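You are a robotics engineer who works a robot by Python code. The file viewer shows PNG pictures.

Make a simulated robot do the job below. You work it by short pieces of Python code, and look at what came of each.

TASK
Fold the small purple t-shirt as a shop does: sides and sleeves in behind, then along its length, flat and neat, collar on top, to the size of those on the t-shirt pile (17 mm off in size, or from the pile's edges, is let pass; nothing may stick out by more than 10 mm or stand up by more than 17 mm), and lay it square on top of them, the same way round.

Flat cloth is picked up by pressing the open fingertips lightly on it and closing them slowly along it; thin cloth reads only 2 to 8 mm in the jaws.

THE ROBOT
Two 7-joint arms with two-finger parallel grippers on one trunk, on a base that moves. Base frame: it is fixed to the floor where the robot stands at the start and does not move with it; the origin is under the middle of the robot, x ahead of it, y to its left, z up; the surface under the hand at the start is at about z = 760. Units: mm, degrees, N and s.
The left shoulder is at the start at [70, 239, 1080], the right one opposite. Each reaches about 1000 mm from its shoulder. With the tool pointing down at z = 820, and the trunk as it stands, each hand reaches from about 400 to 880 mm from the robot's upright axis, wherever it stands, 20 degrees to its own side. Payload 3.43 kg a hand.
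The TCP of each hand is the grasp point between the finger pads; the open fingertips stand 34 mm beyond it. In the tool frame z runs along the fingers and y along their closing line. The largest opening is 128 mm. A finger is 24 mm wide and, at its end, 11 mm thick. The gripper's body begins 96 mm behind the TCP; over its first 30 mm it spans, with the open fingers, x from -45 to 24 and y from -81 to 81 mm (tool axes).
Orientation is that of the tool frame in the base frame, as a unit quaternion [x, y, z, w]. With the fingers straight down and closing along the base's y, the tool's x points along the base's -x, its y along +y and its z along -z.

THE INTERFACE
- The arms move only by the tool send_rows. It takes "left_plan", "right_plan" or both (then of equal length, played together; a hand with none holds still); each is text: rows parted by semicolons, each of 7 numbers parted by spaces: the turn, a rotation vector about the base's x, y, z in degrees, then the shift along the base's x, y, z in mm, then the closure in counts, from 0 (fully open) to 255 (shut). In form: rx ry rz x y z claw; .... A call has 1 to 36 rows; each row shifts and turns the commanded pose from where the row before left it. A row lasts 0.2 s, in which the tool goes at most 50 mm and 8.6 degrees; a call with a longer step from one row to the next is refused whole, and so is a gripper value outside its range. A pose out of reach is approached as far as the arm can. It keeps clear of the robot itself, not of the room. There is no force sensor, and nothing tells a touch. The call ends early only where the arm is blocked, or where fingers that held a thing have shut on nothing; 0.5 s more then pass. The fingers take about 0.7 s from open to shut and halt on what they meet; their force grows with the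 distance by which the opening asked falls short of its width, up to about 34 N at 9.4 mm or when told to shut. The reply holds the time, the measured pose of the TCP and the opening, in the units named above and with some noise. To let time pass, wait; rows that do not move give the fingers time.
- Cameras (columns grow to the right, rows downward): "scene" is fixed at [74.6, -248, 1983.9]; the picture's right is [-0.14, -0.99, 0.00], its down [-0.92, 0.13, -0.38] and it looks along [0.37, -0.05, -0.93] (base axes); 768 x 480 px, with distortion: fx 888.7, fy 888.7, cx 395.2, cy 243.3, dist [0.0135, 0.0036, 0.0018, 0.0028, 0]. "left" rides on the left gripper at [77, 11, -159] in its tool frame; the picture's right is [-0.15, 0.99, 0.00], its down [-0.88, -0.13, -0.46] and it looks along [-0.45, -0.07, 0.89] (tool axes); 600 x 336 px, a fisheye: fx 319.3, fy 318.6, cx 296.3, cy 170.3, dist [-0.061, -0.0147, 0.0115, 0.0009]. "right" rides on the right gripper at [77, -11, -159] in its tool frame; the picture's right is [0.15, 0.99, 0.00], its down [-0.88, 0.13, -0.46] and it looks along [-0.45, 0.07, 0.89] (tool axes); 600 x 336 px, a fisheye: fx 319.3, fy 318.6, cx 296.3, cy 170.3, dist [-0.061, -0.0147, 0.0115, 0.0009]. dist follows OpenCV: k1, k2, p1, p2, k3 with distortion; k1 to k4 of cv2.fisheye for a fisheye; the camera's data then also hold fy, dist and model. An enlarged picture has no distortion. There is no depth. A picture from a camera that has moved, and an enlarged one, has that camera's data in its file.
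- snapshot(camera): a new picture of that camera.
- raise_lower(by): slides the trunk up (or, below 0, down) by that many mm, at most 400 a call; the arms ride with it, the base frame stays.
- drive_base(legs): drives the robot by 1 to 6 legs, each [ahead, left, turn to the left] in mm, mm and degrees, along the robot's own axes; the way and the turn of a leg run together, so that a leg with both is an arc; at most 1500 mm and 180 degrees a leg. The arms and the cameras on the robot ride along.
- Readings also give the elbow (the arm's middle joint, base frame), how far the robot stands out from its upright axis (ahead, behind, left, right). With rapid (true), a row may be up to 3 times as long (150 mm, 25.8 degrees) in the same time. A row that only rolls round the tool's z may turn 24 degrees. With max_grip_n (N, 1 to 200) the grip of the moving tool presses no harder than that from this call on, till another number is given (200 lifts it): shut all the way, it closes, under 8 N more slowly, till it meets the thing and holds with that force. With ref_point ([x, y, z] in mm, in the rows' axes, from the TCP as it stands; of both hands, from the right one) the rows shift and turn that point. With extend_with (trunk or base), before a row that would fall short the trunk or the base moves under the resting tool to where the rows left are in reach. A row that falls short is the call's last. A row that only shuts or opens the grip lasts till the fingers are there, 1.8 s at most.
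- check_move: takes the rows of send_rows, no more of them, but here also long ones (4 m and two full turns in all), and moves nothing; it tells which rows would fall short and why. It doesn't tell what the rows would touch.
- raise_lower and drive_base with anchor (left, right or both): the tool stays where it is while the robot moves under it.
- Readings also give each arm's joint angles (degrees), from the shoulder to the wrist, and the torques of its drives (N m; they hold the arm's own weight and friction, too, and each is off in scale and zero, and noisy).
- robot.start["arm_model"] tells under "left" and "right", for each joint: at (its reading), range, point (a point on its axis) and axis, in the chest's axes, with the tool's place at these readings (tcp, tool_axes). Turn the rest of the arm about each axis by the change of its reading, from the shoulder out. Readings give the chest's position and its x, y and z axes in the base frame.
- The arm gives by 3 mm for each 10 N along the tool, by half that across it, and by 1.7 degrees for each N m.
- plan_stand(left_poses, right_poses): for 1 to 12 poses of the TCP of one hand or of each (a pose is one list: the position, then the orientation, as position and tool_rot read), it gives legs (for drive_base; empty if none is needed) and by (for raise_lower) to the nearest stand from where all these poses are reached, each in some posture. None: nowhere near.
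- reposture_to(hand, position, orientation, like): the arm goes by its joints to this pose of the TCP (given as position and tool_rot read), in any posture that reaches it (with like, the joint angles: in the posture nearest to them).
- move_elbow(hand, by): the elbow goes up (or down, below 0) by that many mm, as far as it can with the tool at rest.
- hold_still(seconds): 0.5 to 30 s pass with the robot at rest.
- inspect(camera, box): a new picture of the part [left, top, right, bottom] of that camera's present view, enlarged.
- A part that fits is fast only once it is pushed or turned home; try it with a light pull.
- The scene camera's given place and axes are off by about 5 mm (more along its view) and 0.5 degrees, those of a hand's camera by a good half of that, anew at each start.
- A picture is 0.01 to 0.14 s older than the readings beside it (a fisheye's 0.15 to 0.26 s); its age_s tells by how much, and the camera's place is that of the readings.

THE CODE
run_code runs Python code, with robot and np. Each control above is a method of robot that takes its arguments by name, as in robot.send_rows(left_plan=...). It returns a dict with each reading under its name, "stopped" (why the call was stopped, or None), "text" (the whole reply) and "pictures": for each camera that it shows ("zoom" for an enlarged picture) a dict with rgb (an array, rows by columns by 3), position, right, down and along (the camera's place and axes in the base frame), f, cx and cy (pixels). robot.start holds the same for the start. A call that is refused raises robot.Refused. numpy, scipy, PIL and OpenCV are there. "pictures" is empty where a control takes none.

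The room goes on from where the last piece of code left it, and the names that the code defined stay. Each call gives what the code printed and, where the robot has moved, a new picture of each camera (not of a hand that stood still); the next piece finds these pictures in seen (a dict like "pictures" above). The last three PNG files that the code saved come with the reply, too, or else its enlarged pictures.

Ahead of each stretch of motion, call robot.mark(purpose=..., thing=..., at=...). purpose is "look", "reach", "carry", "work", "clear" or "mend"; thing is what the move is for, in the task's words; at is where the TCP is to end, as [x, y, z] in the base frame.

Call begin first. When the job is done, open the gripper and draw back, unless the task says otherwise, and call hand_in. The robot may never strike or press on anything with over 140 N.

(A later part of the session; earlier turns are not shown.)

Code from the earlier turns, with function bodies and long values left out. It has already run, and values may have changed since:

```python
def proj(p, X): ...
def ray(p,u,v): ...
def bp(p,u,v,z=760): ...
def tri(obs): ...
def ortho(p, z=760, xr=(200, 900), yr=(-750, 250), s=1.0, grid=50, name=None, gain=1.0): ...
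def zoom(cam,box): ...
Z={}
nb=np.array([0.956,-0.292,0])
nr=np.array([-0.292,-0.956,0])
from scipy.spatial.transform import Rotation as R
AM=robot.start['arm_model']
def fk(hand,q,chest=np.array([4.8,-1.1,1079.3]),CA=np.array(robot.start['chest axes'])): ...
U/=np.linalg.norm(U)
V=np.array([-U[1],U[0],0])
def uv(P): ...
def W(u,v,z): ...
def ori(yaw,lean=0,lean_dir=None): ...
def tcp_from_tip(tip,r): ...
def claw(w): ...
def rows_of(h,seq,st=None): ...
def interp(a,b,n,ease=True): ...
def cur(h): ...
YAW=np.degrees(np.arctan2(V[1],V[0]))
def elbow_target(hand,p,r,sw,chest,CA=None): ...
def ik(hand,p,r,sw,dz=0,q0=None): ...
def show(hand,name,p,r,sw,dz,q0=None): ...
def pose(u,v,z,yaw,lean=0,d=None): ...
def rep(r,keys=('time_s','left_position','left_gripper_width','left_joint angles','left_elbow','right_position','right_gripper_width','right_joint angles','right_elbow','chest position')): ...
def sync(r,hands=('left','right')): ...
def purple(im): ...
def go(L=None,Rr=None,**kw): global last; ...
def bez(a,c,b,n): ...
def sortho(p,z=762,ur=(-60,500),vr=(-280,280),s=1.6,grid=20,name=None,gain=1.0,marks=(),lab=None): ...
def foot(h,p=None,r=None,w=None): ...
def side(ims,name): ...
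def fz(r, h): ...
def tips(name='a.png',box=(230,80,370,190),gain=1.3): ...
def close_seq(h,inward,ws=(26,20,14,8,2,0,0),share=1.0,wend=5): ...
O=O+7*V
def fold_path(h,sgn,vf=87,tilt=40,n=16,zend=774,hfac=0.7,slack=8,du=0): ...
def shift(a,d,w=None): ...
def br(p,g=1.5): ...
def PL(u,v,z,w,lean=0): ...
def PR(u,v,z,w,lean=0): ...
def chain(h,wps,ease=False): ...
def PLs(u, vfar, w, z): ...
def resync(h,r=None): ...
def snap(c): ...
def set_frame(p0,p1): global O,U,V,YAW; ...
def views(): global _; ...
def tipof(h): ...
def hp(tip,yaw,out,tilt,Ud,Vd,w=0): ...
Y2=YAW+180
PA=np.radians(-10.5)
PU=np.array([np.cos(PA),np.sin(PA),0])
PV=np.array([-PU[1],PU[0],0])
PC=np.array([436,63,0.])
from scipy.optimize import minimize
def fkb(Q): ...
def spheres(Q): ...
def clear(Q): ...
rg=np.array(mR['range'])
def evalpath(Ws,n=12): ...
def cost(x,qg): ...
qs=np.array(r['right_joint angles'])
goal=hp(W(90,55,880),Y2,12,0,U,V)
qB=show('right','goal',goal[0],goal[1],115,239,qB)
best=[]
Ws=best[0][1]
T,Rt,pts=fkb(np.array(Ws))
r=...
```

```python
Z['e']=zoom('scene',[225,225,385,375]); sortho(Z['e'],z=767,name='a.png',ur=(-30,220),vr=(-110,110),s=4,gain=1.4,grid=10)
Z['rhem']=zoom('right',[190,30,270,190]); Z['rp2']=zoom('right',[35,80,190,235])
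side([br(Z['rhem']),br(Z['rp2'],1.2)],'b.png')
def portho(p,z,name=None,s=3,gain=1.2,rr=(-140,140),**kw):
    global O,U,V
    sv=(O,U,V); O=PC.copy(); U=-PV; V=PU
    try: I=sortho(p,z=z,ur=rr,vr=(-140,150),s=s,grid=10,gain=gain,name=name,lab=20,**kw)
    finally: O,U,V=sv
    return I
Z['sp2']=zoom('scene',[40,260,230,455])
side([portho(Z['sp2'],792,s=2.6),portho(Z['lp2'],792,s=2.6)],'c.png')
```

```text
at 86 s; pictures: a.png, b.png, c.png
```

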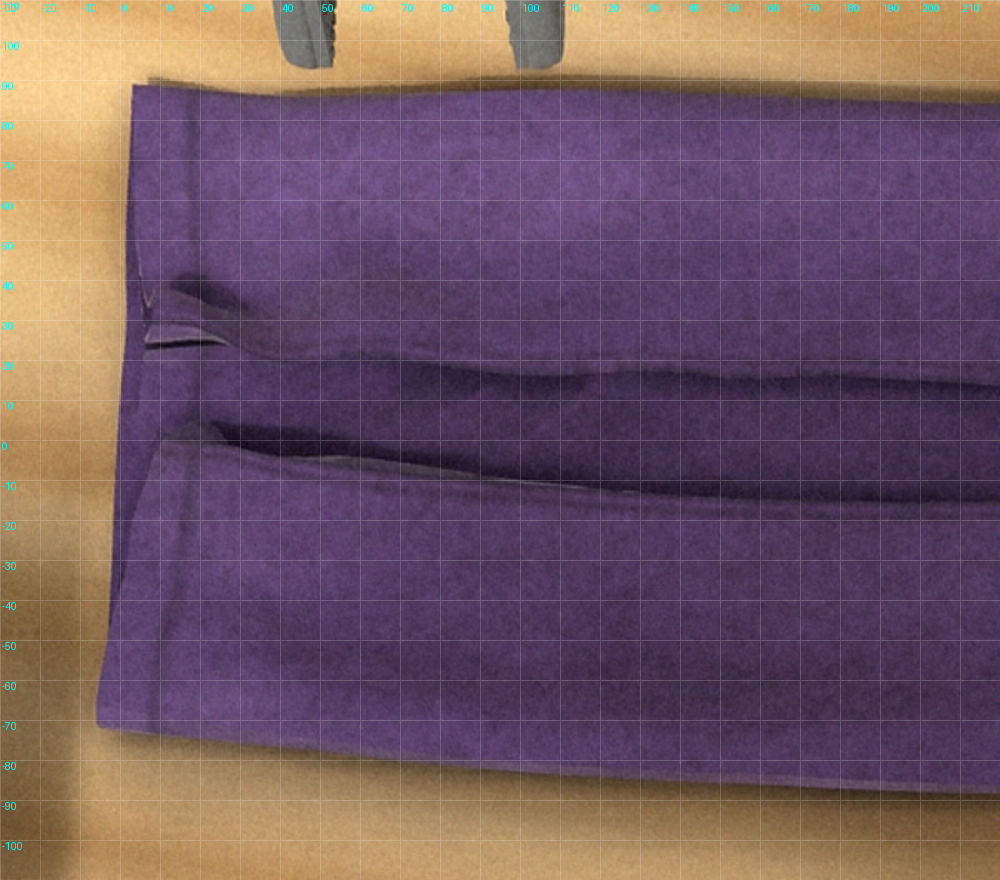

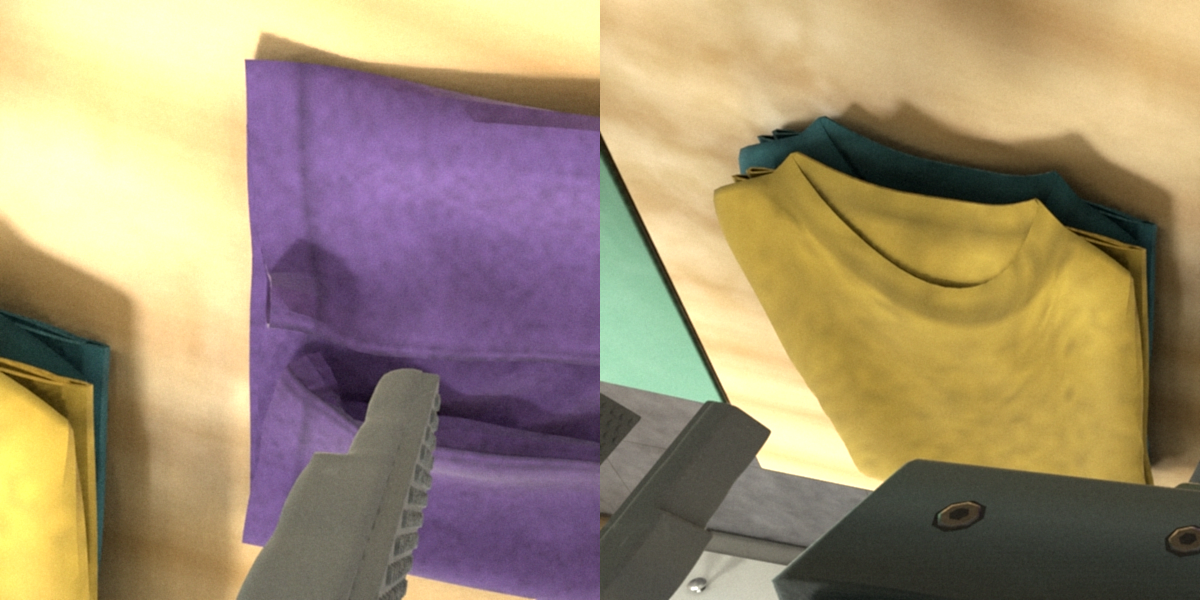

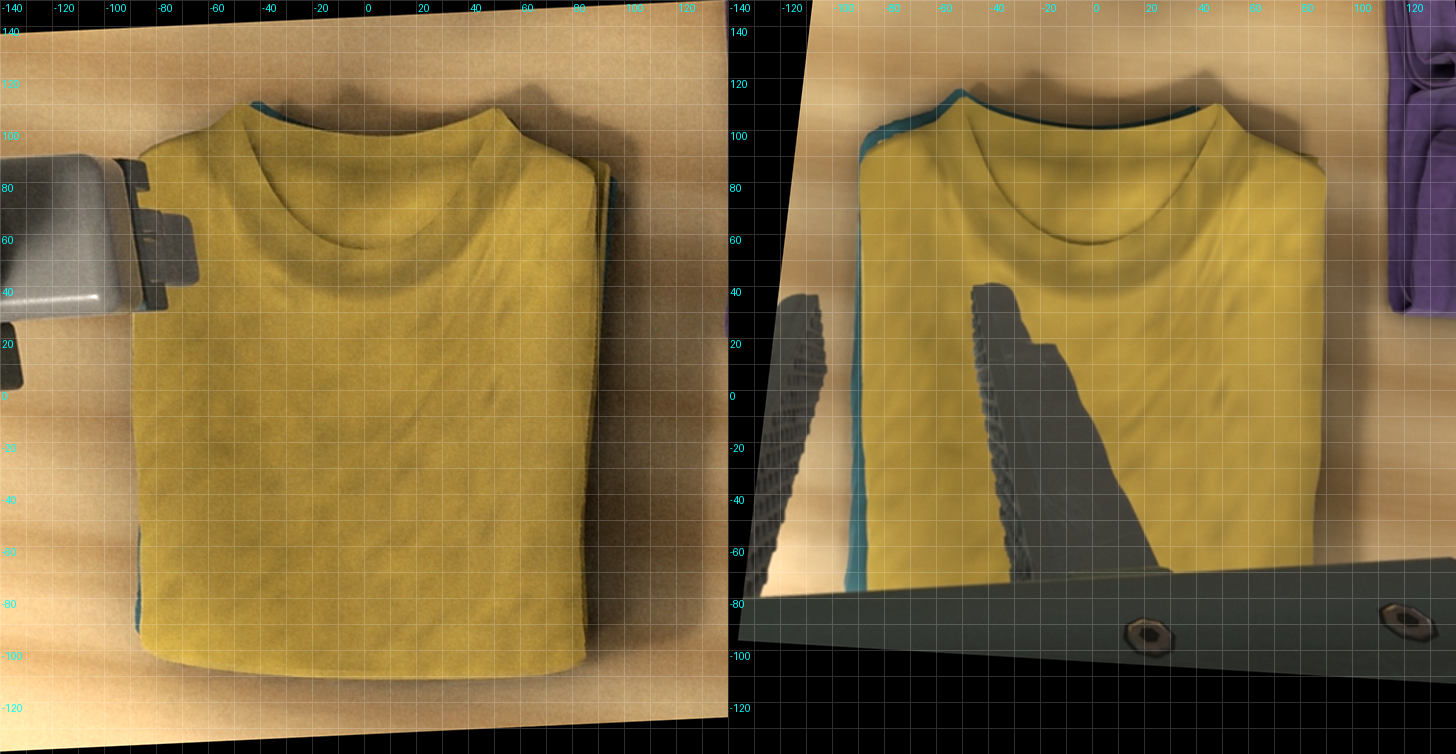

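```python
set_frame((-1,7.5),(440,-9.5)); Y2=YAW+180
def ik2(hand,p,r,sw,base,cz,q0):
    Rb=R.from_euler('z',base[2],degrees=True); b=np.array([base[0],base[1],0])
    q,pts,D,e=ik(hand,Rb.inv().apply(p-b),Rb.inv()*r,sw,cz-1079.3,q0)
    return q,Rb.apply(pts)+b,D,e
def mkplan():
    py=np.degrees(PA)+90
    return {'right':[('hem',hp(W(32,52,764),Y2,12,0,U,V)),('apex',hp(W(-50,52,920),Y2,12,0,U,V)),('laid',hp(W(190,52,790),Y2,12,25,U,V)),('pinch',hp(W(180,57,768),Y2,12,0,U,V)),('hang',hp(W(40,40,1000),Y2-20,12,10,U,V)),
  ('start',hp(PC-95*PU-57*PV+[0,0,995],py,-12,30,PU,PV)),('end',hp(PC+55*PU-57*PV+[0,0,825],py,-12,40,PU,PV)),('sweep',hp(PC+30*PU-57*PV+[0,0,825],py,-12,-10,PU,PV))],
 'left':[('hem',hp(W(32,-52,764),Y2,-12,0,U,V)),('apex',hp(W(-50,-52,920),Y2,-12,0,U,V)),('laid',hp(W(190,-52,790),Y2,-12,25,U,V)),('pinch',hp(W(180,-57,768),Y2,-12,0,U,V)),('hang',hp(W(10,-70,1000),Y2-20,-12,10,U,V)),
  ('start',hp(PC-95*PU+57*PV+[0,0,995],py,12,30,PU,PV)),('end',hp(PC+55*PU+57*PV+[0,0,825],py,12,40,PU,PV)),('sweep',hp(PC+30*PU+57*PV+[0,0,825],py,12,-10,PU,PV))]}
plan=mkplan()
for base,cz in (((0,-20,-19),1220),):
    print(base,cz)
    for h in ('left','right'):
      for sw in (72,):
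        q=[75,-5,-124,99,-127,67,113] if h=='left' else [74,23,-112,80,91,-66,-115]; rg_=np.array(AM[h]['range'])
        for n,p in plan[h]:
            q,pts,D,e=ik2(h,p[0],p[1],sw,base,cz,q); bad=[i+1 for i in range(7) if not rg_[i,0]<=q[i]<=rg_[i,1]]
            sh=min(max(600-pts[i]@nb,1280-pts[i,2])-65 for i in (3,4,5))
            print(h,n,np.round(q),'E',np.round(pts[3]),'W',np.round(pts[5]),'D',round(D),'wall',round(530-pts[3]@nr-70),'shelf',round(sh),bad or '')
```

```text
[515.34989742 -88.50853987   0.        ] [-0.16154274 -0.98686572  0.        ] -9.296453516568976
(0, -20, -19) 1220
left hem [  86.   19. -120.  123. -123.   73.  123.] E [ 570.  153. 1174.] W [ 404. -103. 1028.] D 431 wall 773 shelf 41 
left apex [ 103.   34. -113.  138. -106.   77.  116.] E [ 560.  265. 1293.] W [ 417.  -22. 1184.] D 343 wall 876 shelf 73 
left laid [  85.  -16. -116.   82.  -95.   92.  107.] E [ 476.  -85. 1173.] W [ 360. -369. 1029.] D 623 wall 517 shelf 55 
left pinch [  87.   -1. -117.  105. -112.   71.  123.] E [ 535.    9. 1182.] W [ 375. -248. 1032.] D 524 wall 625 shelf 33 
left hang [ 109.   18. -103.  130.  -86.   88.   98.] E [ 553.  155. 1348.] W [ 382. -123. 1260.] D 390 wall 769 shelf 51 
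left start [ 127.   65. -135.  137.  -53.   71.  -23.] E [ 433.  484. 1325.] W [ 493.  168. 1224.] D 349 wall 1049 shelf 113 
left end [  84.   52. -111.   95.  -57.   82.  -44.] E [ 518.  391. 1177.] W [ 678.  133. 1027.] D 570 wall 985 shelf 88 
left sweep [  89.   69. -120.  141. -125.   59.   -2.] E [ 440.  494. 1202.] W [ 441.  177. 1085.] D 326 wall 1061 shelf 165 
right hem [  84.   -2. -114.   69.  104.  -72. -122.] E [ 404. -362. 1164.] W [ 617. -138. 1028.] D 671 wall 232 shelf 51 
right apex [  96.  -10. -106.   67.  113.  -82. -118.] E [ 415. -308. 1255.] W [ 630.  -57. 1184.] D 677 wall 287 shelf -15 
right laid [  84.   27. -112.   80.  120.  -60. -152.] E [ 306. -554. 1172.] W [ 573. -404. 1029.] D 630 wall 20 shelf 81 
right pinch [  85.   14. -113.   78.  101.  -73. -129.] E [ 360. -479. 1173.] W [ 598. -284. 1032.] D 638 wall 107 shelf 51 
right hang [ 103.    9. -105.   84.  121.  -77. -102.] E [ 373. -437. 1314.] W [ 596. -189. 1260.] D 615 wall 151 shelf -45 
right start [ 103.    0. -103.  107.  131.  -61.   -3.] E [ 395. -377. 1310.] W [ 452.  -55. 1224.] D 511 wall 215 shelf 39 
right end [  83.  -10. -114.   59.  137.  -80.  -38.] E [ 411. -306. 1157.] W [ 636.  -89. 1027.] D 700 wall 288 shelf 58 
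right sweep [  91.   -3. -114.  112.   67.  -60.   24.] E [ 409. -356. 1219.] W [ 400.  -45. 1085.] D 488 wall 240 shelf 40
at 86 s; pictures: none, as the robot has not moved
```

```python
for z in (0,200,400): print(z,np.round(bp(Z['rp2'],100,585,z)),np.round(bp(Z['rp2'],200,545,z)),np.round(bp(Z['rp2'],0,535,z)))
def pair(c,yawd,tilt,half=57,out=12,w=0):
    """both hands about the middle c; yawd turns the strip's frame; tilt is toward the frame's +U"""
    Rz=R.from_euler('z',yawd,degrees=True); Ud,Vd=Rz.apply(U),Rz.apply(V); c=np.array(c,float)
    return hp(c-half*Vd,Y2+yawd,-out,tilt,Ud,Vd,w), hp(c+half*Vd,Y2+yawd,out,tilt,Ud,Vd,w)
YD=np.degrees(PA)+90-Y2; print('turn',YD)
keys=[('hem',pair(W(32,0,764),0,0,52)),('apex',pair(W(-50,0,915),0,0,52)),('laid',pair(W(190,0,790),0,18,52)),('pinch',pair(W(180,0,768),0,0)),('up',pair(W(70,-10,900),0,-12)),
 ('hang',pair([425,-75,985],-35,-25)),('hang2',pair([365,20,995],-70,-30)),('start',pair(PC-95*PU+[0,0,990],YD,-30)),('mid',pair(PC-30*PU+[0,0,920],YD,-35)),('end',pair(PC+55*PU+[0,0,825],YD,-38)),('sweep',pair(PC+40*PU+[0,0,825],YD,10))]
for base,cz in (((-25,-25,-14),1220),):
    for hi,h in enumerate(('left','right')):
        q=[75,-5,-124,99,-127,67,113] if h=='left' else [74,23,-112,80,91,-66,-115]; rg_=np.array(AM[h]['range'])
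        for n,pp in keys:
            p=pp[hi]; q,pts,D,e=ik2(h,p[0],p[1],78,base,cz,q); bad=[i+1 for i in range(7) if not rg_[i,0]<=q[i]<=rg_[i,1]]
            sh=min(max((702-(pts[i,2]-1200)*0.71-pts[i]@nb)/1.226,1229-pts[i,2])-62 for i in (3,4,5))
            print(h,n,np.round(q),'E',np.round(pts[3]),'W',np.round(pts[5]),'D',round(D),'wall',round(530-pts[3]@nr-70),'shelf',round(sh),bad or '')
```

```text
0 [-1224.  2029.     0.] [-990. 1588.    0.] [-981. 2147.    0.]
200 [-864. 1608.  200.] [-675. 1250.  200.] [-668. 1703.  200.]
400 [-505. 1186.  400.] [-360.  913.  400.] [-354. 1260.  400.]
turn -91.20354648343101
left hem [  82.   18. -114.  117. -121.   75.  112.] E [ 525.  189. 1150.] W [ 404. -103. 1028.] D 463 wall 794 shelf 176 
left apex [  97.   32. -106.  132. -106.   80.  106.] E [ 517.  292. 1257.] W [ 417.  -22. 1179.] D 383 wall 890 shelf 143 
left laid [  83.  -14. -111.   83. -102.   90.  104.] E [ 460.  -37. 1159.] W [ 365. -339. 1041.] D 618 wall 559 shelf 167 
left pinch [  83.   -2. -113.   99. -113.   74.  113.] E [ 499.   41. 1156.] W [ 375. -248. 1032.] D 550 wall 645 shelf 157 
left up [  94.   21. -106.  128. -112.   70.  117.] E [ 529.  214. 1241.] W [ 391.  -83. 1158.] D 404 wall 819 shelf 125 
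left hang [ 105.   49. -108.  139.  -85.   51.   59.] E [ 461.  413. 1293.] W [ 422.   84. 1224.] D 338 wall 989 shelf 175 
left hang2 [ 110.   60. -115.  133.  -56.   65.   -2.] E [ 410.  481. 1290.] W [ 474.  156. 1224.] D 375 wall 1039 shelf 165 
left start [ 110.   61. -115.  130.  -55.   79.  -24.] E [ 405.  487. 1286.] W [ 493.  168. 1219.] D 393 wall 1044 shelf 155 
left mid [  93.   55. -108.  113.  -58.   83.  -32.] E [ 443.  450. 1226.] W [ 576.  152. 1136.] D 484 wall 1020 shelf 134 
left end [  80.   45. -103.   87.  -61.   88.  -45.] E [ 478.  385. 1155.] W [ 671.  135. 1033.] D 602 wall 968 shelf 134 
left sweep [  82.   63. -107.  133. -117.   61.  -12.] E [ 401.  495. 1182.] W [ 451.  175. 1085.] D 376 wall 1051 shelf 267 
right hem [  81.    3. -108.   67.  100.  -76. -122.] E [ 398. -367. 1146.] W [ 617. -138. 1028.] D 675 wall 226 shelf 112 
right apex [  92.   -5. -102.   65.  108.  -85. -117.] E [ 413. -310. 1233.] W [ 630.  -57. 1179.] D 682 wall 284 shelf 18 
right laid [  82.   30. -105.   81.  109.  -66. -142.] E [ 312. -546. 1159.] W [ 578. -374. 1041.] D 628 wall 29 shelf 116 
right pinch [  81.   20. -106.   77.   96.  -77. -128.] E [ 353. -485. 1152.] W [ 598. -284. 1032.] D 641 wall 100 shelf 109 
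right up [  91.    4. -103.   74.  101.  -94. -114.] E [ 403. -375. 1226.] W [ 615. -120. 1158.] D 651 wall 219 shelf 27 
right hang [  97.    1. -100.   80.  118. -102.  -69.] E [ 404. -357. 1268.] W [ 584.  -74. 1224.] D 631 wall 237 shelf 24 
right hang2 [  98.    5. -100.   95.  130.  -83.  -27.] E [ 398. -379. 1275.] W [ 516.  -67. 1224.] D 570 wall 214 shelf 51 
right start [ 98.   5. -99. 106. 126. -66.   0.] E [ 397. -383. 1278.] W [ 452.  -55. 1219.] D 516 wall 209 shelf 65 
right mid [  91.    3. -104.   90.  129.  -71.  -15.] E [ 404. -371. 1220.] W [ 535.  -70. 1136.] D 592 wall 224 shelf 83 
right end [  81.   -4. -108.   60.  131.  -81.  -34.] E [ 406. -316. 1145.] W [ 629.  -88. 1033.] D 697 wall 277 shelf 116 
right sweep [  87.    3. -109.  110.   67.  -64.   19.] E [ 403. -368. 1191.] W [ 410.  -47. 1085.] D 500 wall 226 shelf 114
at 86 s; pictures: none, as the robot has not moved
```

```python
robot.mark(purpose='reach',thing='small purple t-shirt: hem corners for the length fold',at=[float(x) for x in keys[0][1][1][0]])
r=robot.drive_base(legs=[[-22,-18,-14.5]],anchor='both'); last=r; print(r['text'])
if not r['stopped']:
    r=robot.raise_lower(by=-78,anchor='left'); last=r; print(r['text'])
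resync('left'); resync('right')
```

```text
time_s: 88.3
left_position: [471.2, 131.0, 899.6]
left_tool_rot: [0.989, -0.064, 0.13, 0.01]
left_gripper_width: 41.9
left_joint angles: [72.4, 55.6, -107.5, 135.2, -136.2, 76.6, 96.1]
left_joint torques: [17.62, 4.12, 7.58, 3.46, -0.16, 0.07, 0.01]
left_elbow: [433.0, 461.0, 1230.0]
right_position: [558.2, -184.0, 913.2]
right_tool_rot: [0.993, -0.064, -0.104, -0.004]
right_gripper_width: 40.0
right_joint angles: [61.2, 10.0, -68.6, 75.8, 67.7, -104.1, -127.1]
right_joint torques: [27.57, -1.06, 7.56, 5.97, 0.58, -0.16, 0.0]
right_elbow: [340.0, -403.0, 1124.0]
trunk travel left (down, up): [-800.0, 140.0]
robot x, y, heading: [-22.7, -10.4, -14.7]
stands out: [740.0, 300.0, 650.0, 360.0]
chest position: [-18.3, -13.7, 1319.5]
chest axes: [[0.9679, -0.2515, -0.0039], [0.2515, 0.9679, -0.0017], [0.0043, 0.0007, 1.0]]
time_s: 90.0
left_position: [471.3, 130.6, 900.2]
left_tool_rot: [0.989, -0.064, 0.13, 0.009]
left_gripper_width: 41.9
left_joint angles: [81.1, 57.6, -103.5, 141.1, -124.9, 81.8, 95.2]
left_joint torques: [19.09, 2.38, 8.53, 2.27, -0.08, -0.03, 0.03]
left_elbow: [435.0, 470.0, 1195.0]
right_position: [558.5, -184.9, 836.1]
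right_tool_rot: [0.992, -0.064, -0.104, -0.004]
right_gripper_width: 40.0
right_joint angles: [61.3, 10.0, -68.7, 75.7, 67.8, -104.2, -127.1]
right_joint torques: [28.95, -1.25, 7.42, 5.28, 0.65, 0.07, -0.05]
right_elbow: [341.0, -403.0, 1048.0]
trunk travel left (down, up): [-722.0, 218.0]
robot x, y, heading: [-22.7, -10.4, -14.7]
stands out: [740.0, 300.0, 660.0, 360.0]
chest position: [-18.5, -14.4, 1242.0]
chest axes: [[0.9679, -0.2513, -0.0042], [0.2513, 0.9679, -0.0013], [0.0043, 0.0002, 1.0]]
at 90 s; pictures: scene, right
```

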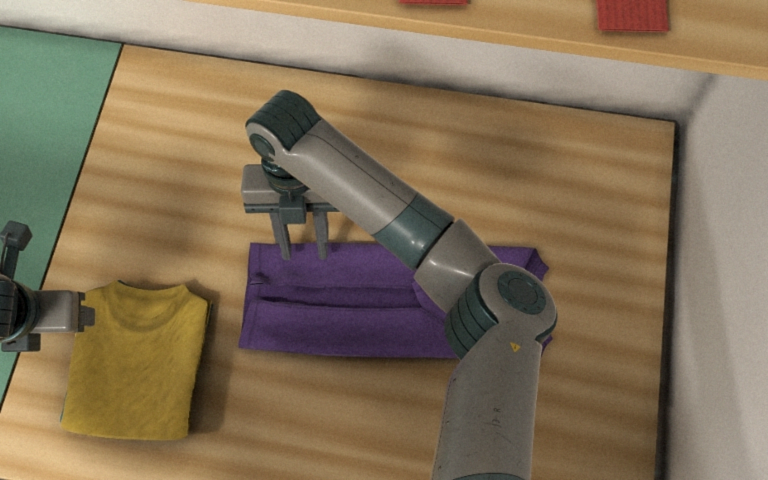

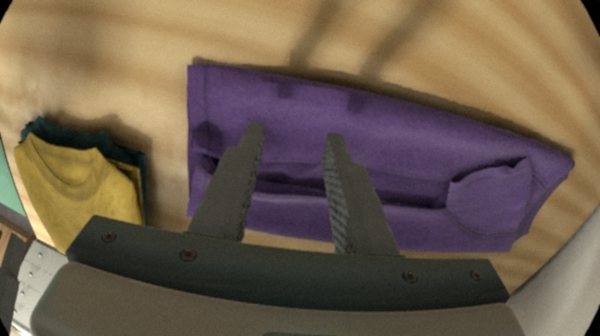

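```python
def pinterp(a,b,n,ease=True):
    return interp(a[0],b[0],n,ease),interp(a[1],b[1],n,ease)
hl,hr=pair(W(33,1,792),0,0,52,w=42)
L=bez(cur('left'),[455,-90,900],hl,9); Rr_=interp(cur('right'),hr,9)
Lx,Rx=list(L),list(Rr_)
for n,pp in keys:
    a,b=pinterp((Lx[-1],Rx[-1]),pp,2,False); Lx+=a; Rx+=b
print(robot.check_move(left_plan=rows_of('left',Lx),right_plan=rows_of('right',Rx))['text'])
c=robot.check_move(left_plan=rows_of('left',L),right_plan=rows_of('right',Rr_)); print(c['text'])
if 'every row' in c['text']:
    r=go(L,Rr_)
    side([sortho(snap('left'),z=768,ur=(-40,160),vr=(-110,110),s=3,gain=1.5,marks=foot('left')),sortho(snap('right'),z=768,ur=(-40,160),vr=(-110,110),s=3,gain=1.5,marks=foot('right'))],'b.png')
```

```text
every row is in reach
every row is in reach
left pos [452.3, -111.6, 824.7] err [-0.4  0.1 -0.6] rot err [-0.   0.1 -0.1] w 41.9 elbow [515.0, 209.0, 1117.0] 
   q [73.3, 19.5, -102.2, 117.1, -124.0, 85.5, 107.4] tq [25.29, 1.58, 9.35, 3.45, -0.1, 0.0, -0.05]
right pos [568.5, -131.0, 824.1] err [-0.8 -0.2 -1.2] rot err [-0.2 -0.1 -0. ] w 43.0 elbow [358.0, -361.0, 1055.0] 
   q [62.9, 4.2, -73.0, 69.9, 69.1, -99.9, -123.5] tq [27.98, -3.18, 7.95, 5.23, 0.66, -0.06, -0.06]
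t 92.6 stopped None chest [-18.4, -15.5, 1242.4]
at 93 s; pictures: scene, right, left, b.png
```

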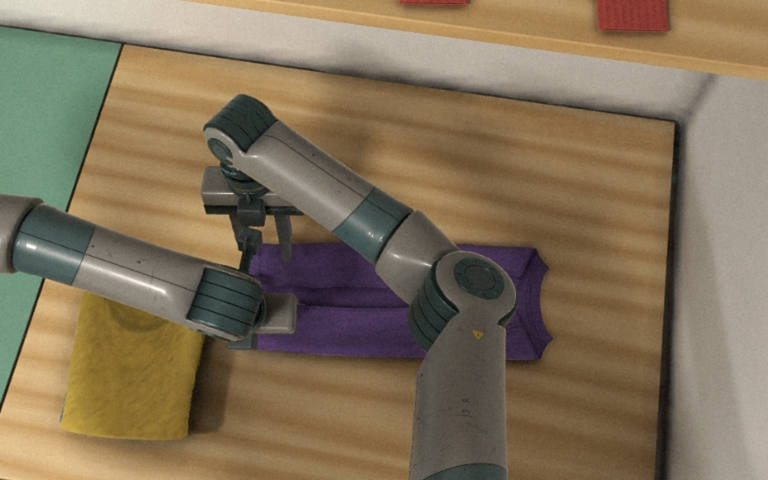

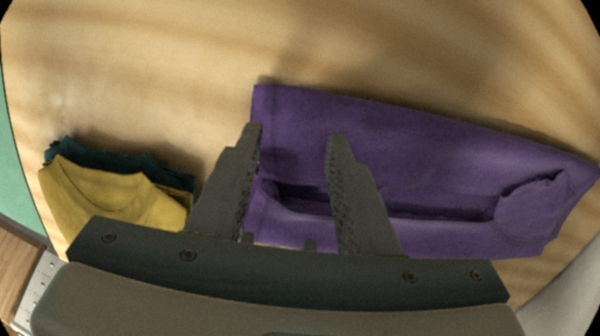

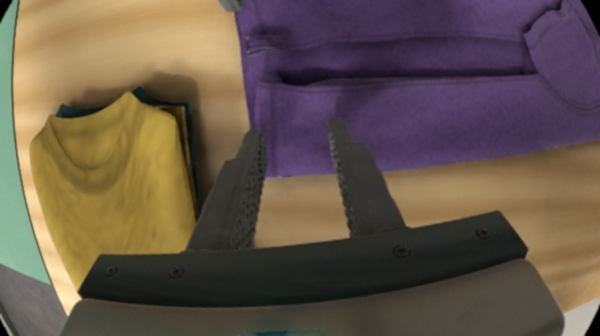

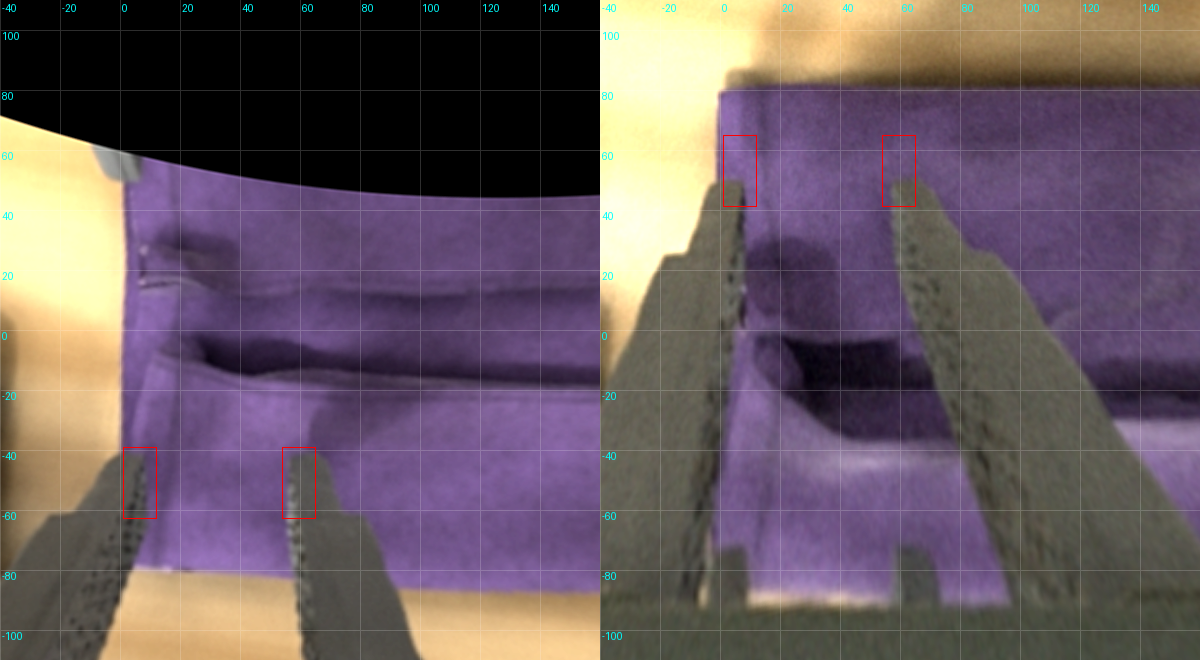

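```python
resync('left'); resync('right')
robot.mark(purpose='reach',thing='small purple t-shirt: hem corners',at=[float(x) for x in pair(W(35,1,764),0,0,52,w=42)[1][0]])
L,Rr_=pinterp((cur('left'),cur('right')),pair(W(35,0,763.7),0,0,52,w=42),5)
r=go(L,Rr_); print(np.round(fz(r,'left'),1),np.round(fz(r,'right'),1))
_=tips(box=(210,60,390,200))
```

```text
left pos [451.6, -113.7, 799.6] err [ 0.2 -0.2  2.6] rot err [ 0.1  0.1 -0. ] w 41.9 elbow [509.0, 207.0, 1101.0] 
   q [71.0, 18.9, -103.3, 114.7, -126.5, 84.1, 106.7] tq [22.92, 0.13, 8.07, 2.33, 0.17, -0.37, -0.05]
right pos [567.6, -132.3, 798.5] err [-0.4  0.3  1.5] rot err [ 0.4 -0.2  0.1] w 42.0 elbow [353.0, -358.0, 1044.0] 
   q [61.2, 4.0, -73.7, 67.8, 68.0, -97.4, -125.4] tq [26.9, -2.28, 6.44, 5.4, 0.73, -0.04, -0.06]
t 94.1 stopped None chest [-19.0, -15.3, 1242.6]
[ 4.3  6.3 42.5] [ 5.8 -4.5 40.6]
at 94 s; pictures: scene, right, left, a.png
```

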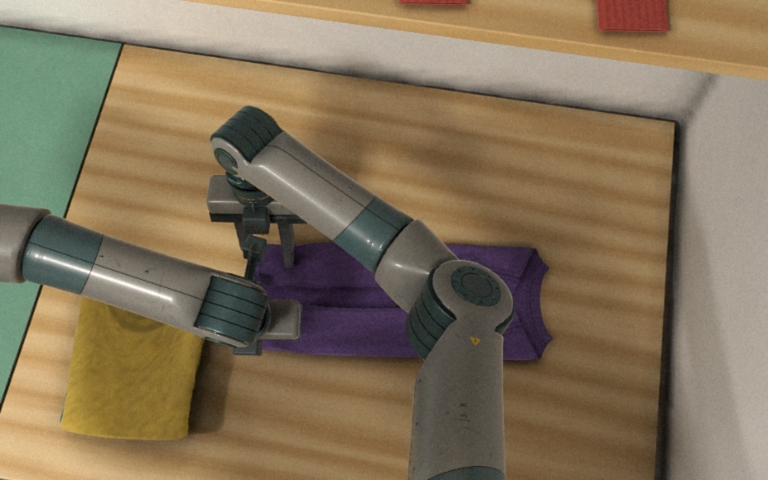

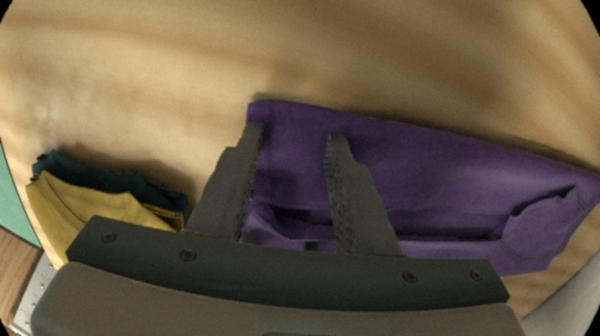

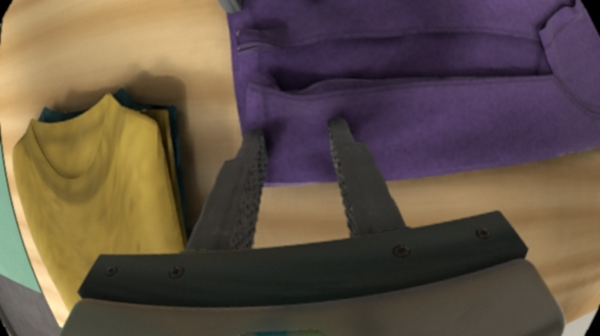

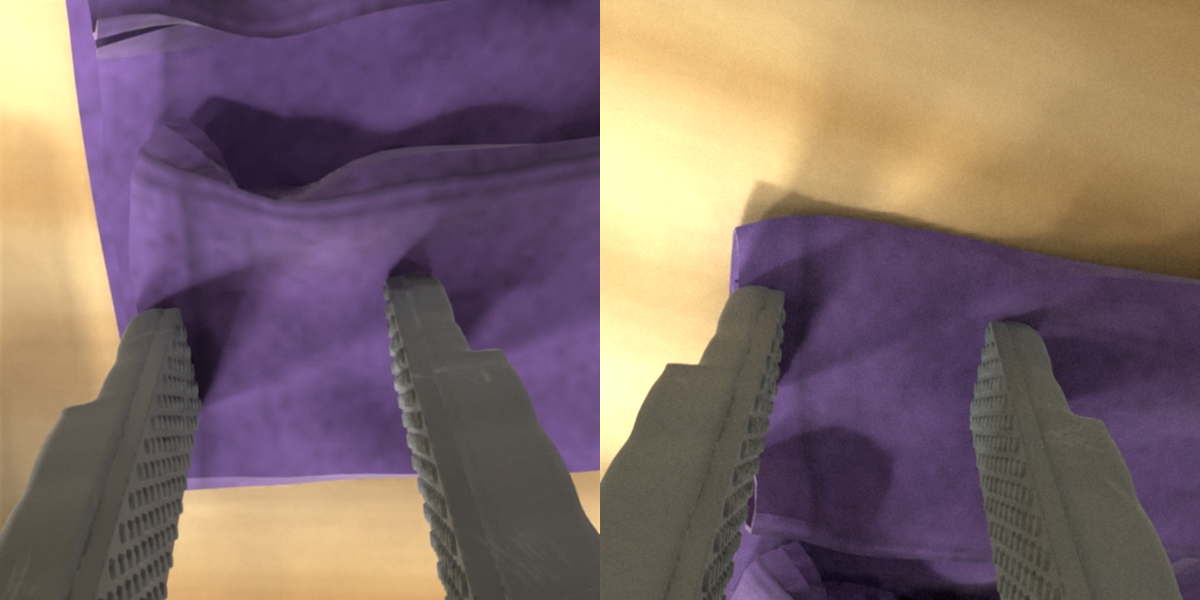

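```python
ws=(36,30,24,18,12,6,0,0)
r=go(close_seq('left',U,ws=ws,share=0),close_seq('right',U,ws=ws,share=0))
_=tips(box=(210,60,390,200))
Z['e']=zoom('scene',[215,200,590,420]); sortho(Z['e'],z=765,name='c.png',ur=(-40,480),vr=(-140,140),s=2,gain=1.4)
```

```text
left pos [451.1, -114.0, 799.7] err [-0.3 -0.5  2.7] rot err [-0.1 -0.4 -0.2] w 7.3 elbow [509.0, 207.0, 1100.0] 
   q [71.0, 18.9, -103.4, 115.0, -127.1, 84.3, 107.1] tq [22.91, 0.81, 7.42, 2.5, 0.23, -0.09, -0.05]
right pos [568.0, -132.2, 798.5] err [0.  0.4 1.5] rot err [ 0.2 -0.   0. ] w 8.1 elbow [353.0, -357.0, 1044.0] 
   q [61.3, 3.8, -73.7, 67.4, 68.0, -97.6, -125.4] tq [27.06, -2.67, 6.25, 5.12, 0.55, 0.06, -0.05]
t 100.9 stopped None chest [-19.1, -15.4, 1242.5]
at 101 s; pictures: scene, right, left, a.png, c.png
```

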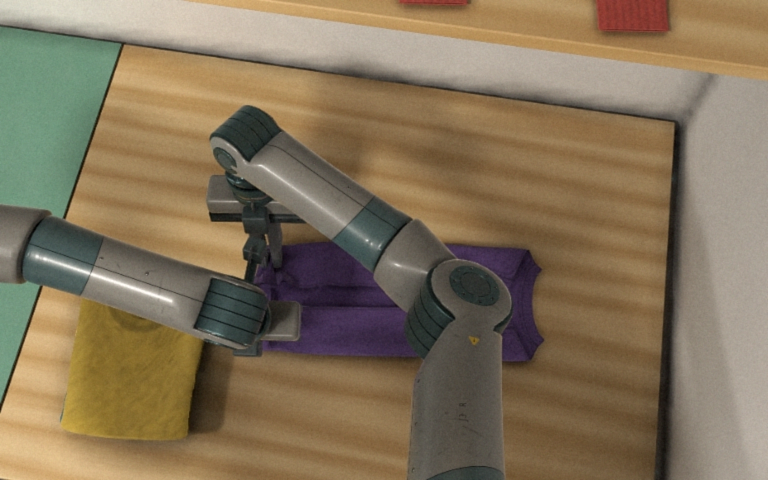

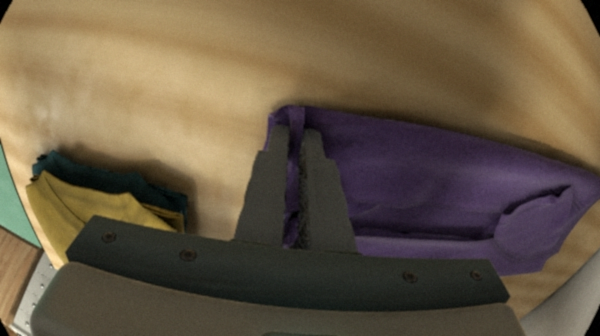

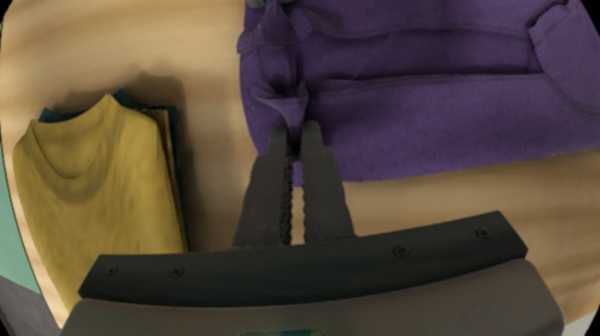

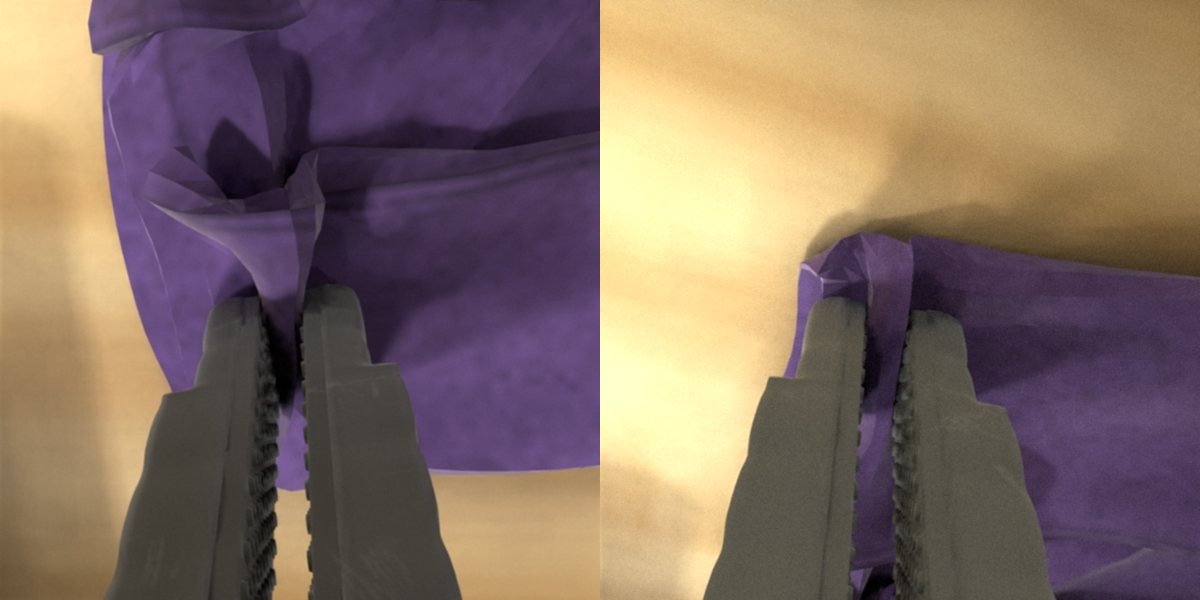

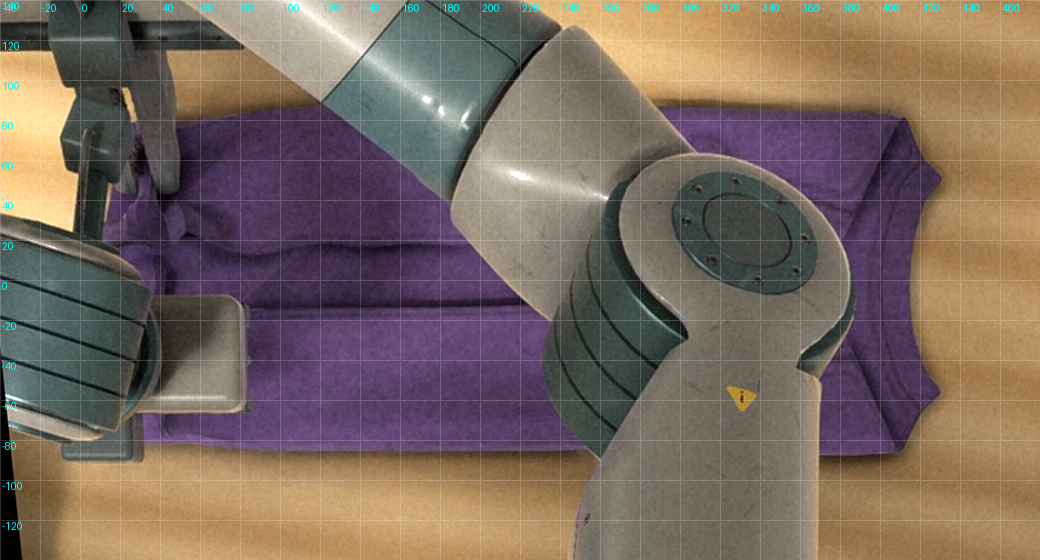

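```python
def ppath(fn,n):
    L=[];Rr=[]
    for i in range(1,n+1):
        a,b=fn(i/n); L.append(a); Rr.append(b)
    return L,Rr
def sm(t,k=0.5): return (1-k)*t+k*(0.5-0.5*np.cos(np.pi*t))
def f(t):
    t=sm(t); p=(1-t)**2*np.array([35,764.])+2*t*(1-t)*np.array([25,860.])+t*t*np.array([-72,915.])
    return pair(W(p[0],-1*t,p[1]),0,0,52)
L,Rr_=ppath(f,14)
robot.mark(purpose='work',thing='small purple t-shirt: fold along its length, hem to the shoulders',at=[float(x) for x in pair(W(170,0,790),0,18,52)[1][0]])
c=robot.check_move(left_plan=rows_of('left',L),right_plan=rows_of('right',Rr_)); print(c['text'])
if 'every row' in c['text']:
    r=go(L,Rr_)
    Z['e']=zoom('scene',[130,170,505,400]); sortho(Z['e'],z=765,name='c.png',ur=(-140,340),vr=(-140,140),s=2,gain=1.4)
    side([sortho(snap('left'),z=766,ur=(-40,300),vr=(-130,130),s=2,gain=1.5),sortho(snap('right'),z=766,ur=(-40,300),vr=(-130,130),s=2,gain=1.5)],'b.png')
```

```text
every row is in reach
left pos [467.8, -7.5, 948.7] err [0.1 0.3 0.4] rot err [-0.1 -0.3 -0.2] w 6.5 elbow [514.0, 322.0, 1206.0] 
   q [85.0, 35.5, -95.6, 133.5, -111.1, 89.7, 103.9] tq [24.23, 1.34, 8.73, 1.06, -0.01, 0.09, -0.1]
right pos [584.7, -26.2, 948.5] err [0.4 0.6 0.2] rot err [ 0.1 -0.   0.1] w 7.9 elbow [402.0, -284.0, 1147.0] 
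   q [75.9, -7.3, -75.5, 63.6, 80.8, -103.0, -115.6] tq [29.86, -3.19, 7.85, 3.97, 0.65, 0.17, -0.02]
t 104.3 stopped None chest [-18.1, -14.6, 1241.6]
at 105 s; pictures: scene, right, left, c.png, b.png
```

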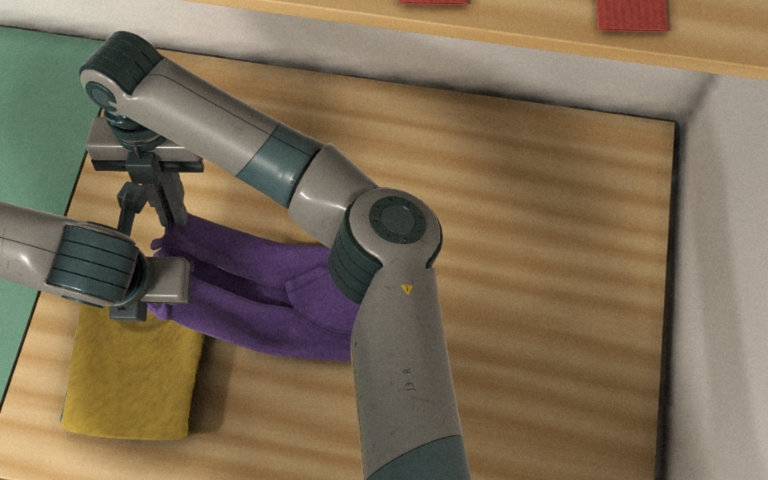

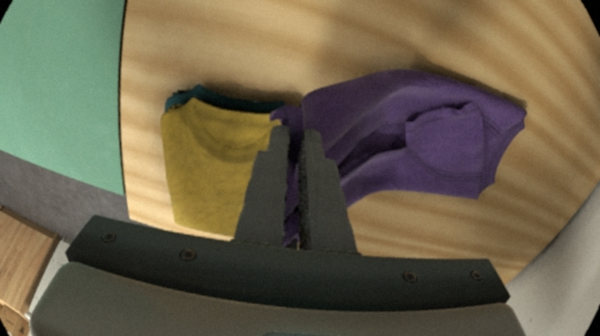

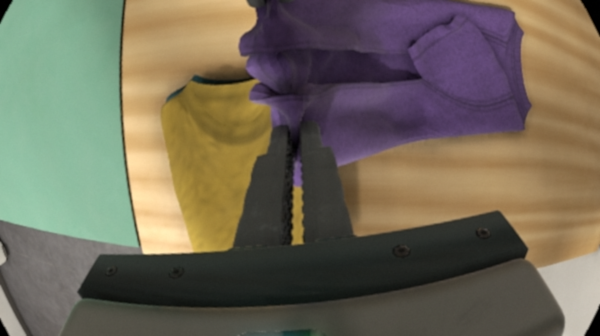

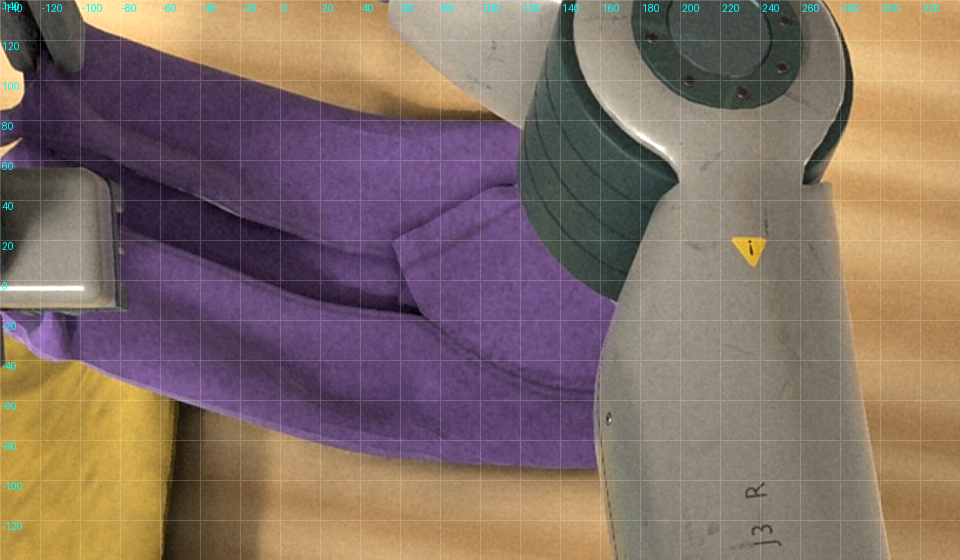

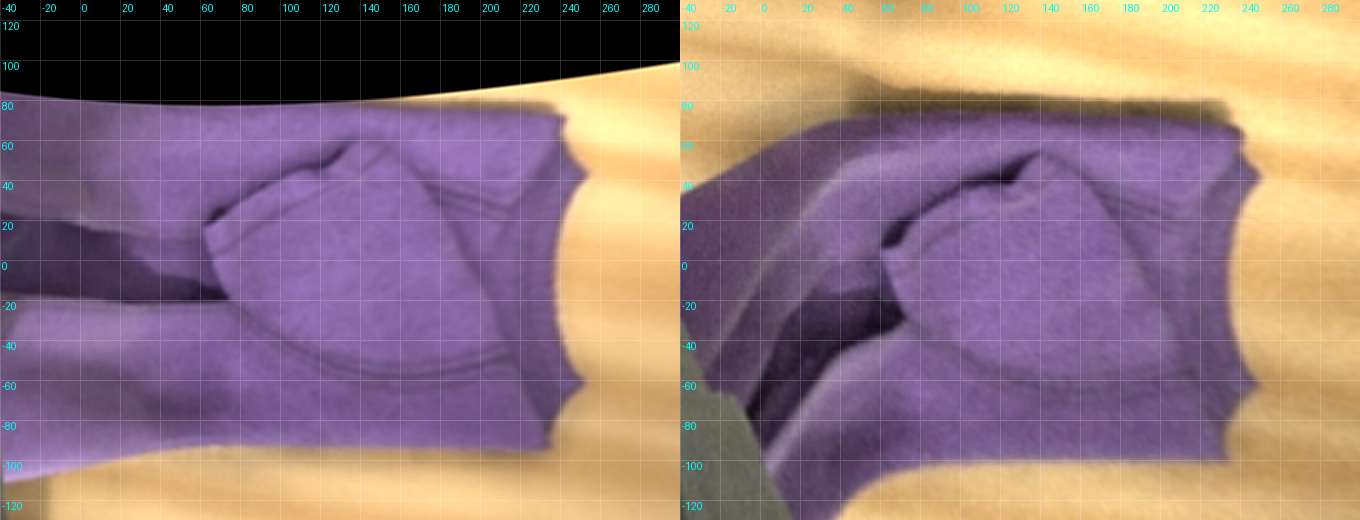

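```python
Z['cl']=zoom('left',[470,0,550,140]); Z['cr']=zoom('right',[460,80,540,215])
side([br(Z['cl']),br(Z['cr'])],'a.png')
def f(t,tilt=25):
    t=sm(t); P=np.array([[-72,915.],[60,935.],[150,865.],[177,795.]])
    p=(1-t)**3*P[0]+3*t*(1-t)**2*P[1]+3*t*t*(1-t)*P[2]+t**3*P[3]
    return pair(W(p[0],-1-9*min(1,1.5*t),p[1]),-1*t,tilt*t,52)
for tilt in (32,25,20):
    L,Rr_=ppath(lambda t:f(t,tilt),20)
    c=robot.check_move(left_plan=rows_of('left',L),right_plan=rows_of('right',Rr_)); print(tilt,c['text'])
```

```text
32 every row is in reach
25 every row is in reach
20 every row is in reach
at 110 s; pictures: scene, a.png
```

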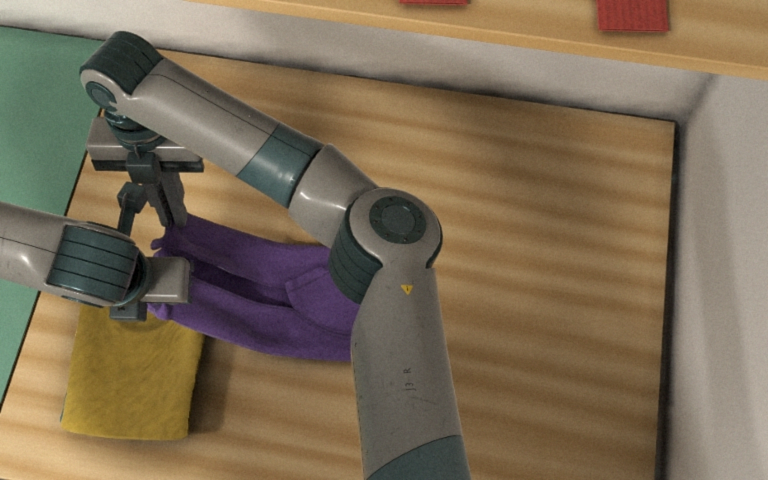

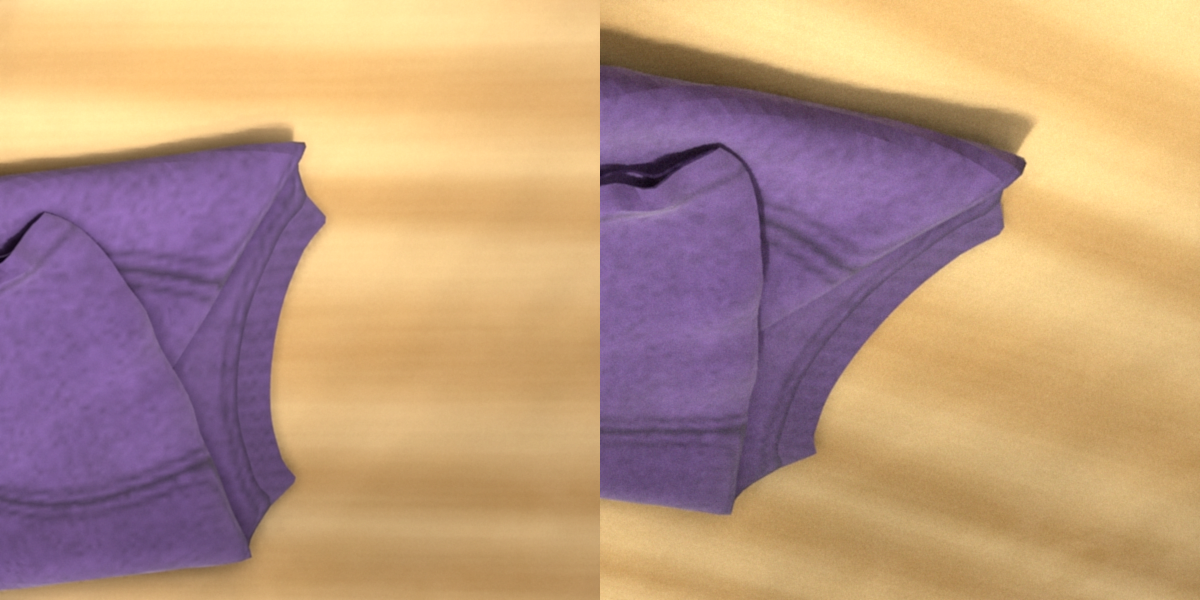

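```python
for n,a,b in (('far tip',(326,220),(403,230)),('near tip',(296,480),(217,453)),('far sh',(305,143),(426,165)),('near sh',(251,557),(133,512))):
    X,e=tri([(Z['cl'],*a),(Z['cr'],*b)]); print(n,uv(X),round(X[2],1),e)
L,Rr_=ppath(lambda t:f(t,28),20)
r=go(L,Rr_)
def views2(z=775,ur=(-20,300)):
    global _
    _=tips(box=(150,20,450,240))
    side([sortho(snap('left'),z=z,ur=ur,vr=(-130,130),s=2,gain=1.5),sortho(snap('right'),z=z,ur=ur,vr=(-130,130),s=2,gain=1.5)],'b.png')
    Z['e']=zoom('scene',[225,210,465,390]); sortho(Z['e'],z=z,name='c.png',ur=ur,vr=(-130,130),s=3,gain=1.4)
views2()
```

```text
far tip [253.6  41.5] 766.2 [1.0, 1.0]
near tip [251.9 -62.6] 766.9 [0.6, 0.6]
far sh [232.4  68.1] 777.7 [1.1, 1.1]
near sh [229.1 -92.9] 774.8 [0.4, 0.4]
left pos [415.3, -266.8, 824.6] err [-0.7 -0.4  0.2] rot err [-0.2 -0.4  0.1] w 4.6 elbow [435.0, -58.0, 1149.0] 
   q [78.3, -18.7, -111.8, 76.2, -103.5, 99.7, 100.4] tq [25.25, -1.43, 7.93, -0.11, 0.03, 0.6, -0.05]
right pos [531.9, -287.9, 825.3] err [-0.3 -0.4  0.9] rot err [ 0.4 -0.1  0. ] w 7.8 elbow [245.0, -534.0, 1034.0] 
   q [54.8, 30.9, -62.1, 81.3, 89.0, -85.1, -145.7] tq [26.77, 2.92, 7.94, 5.89, 1.01, 0.11, -0.02]
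t 118.4 stopped None chest [-19.2, -18.1, 1241.3]
at 120 s; pictures: scene, right, left, a.png, b.png, c.png
```

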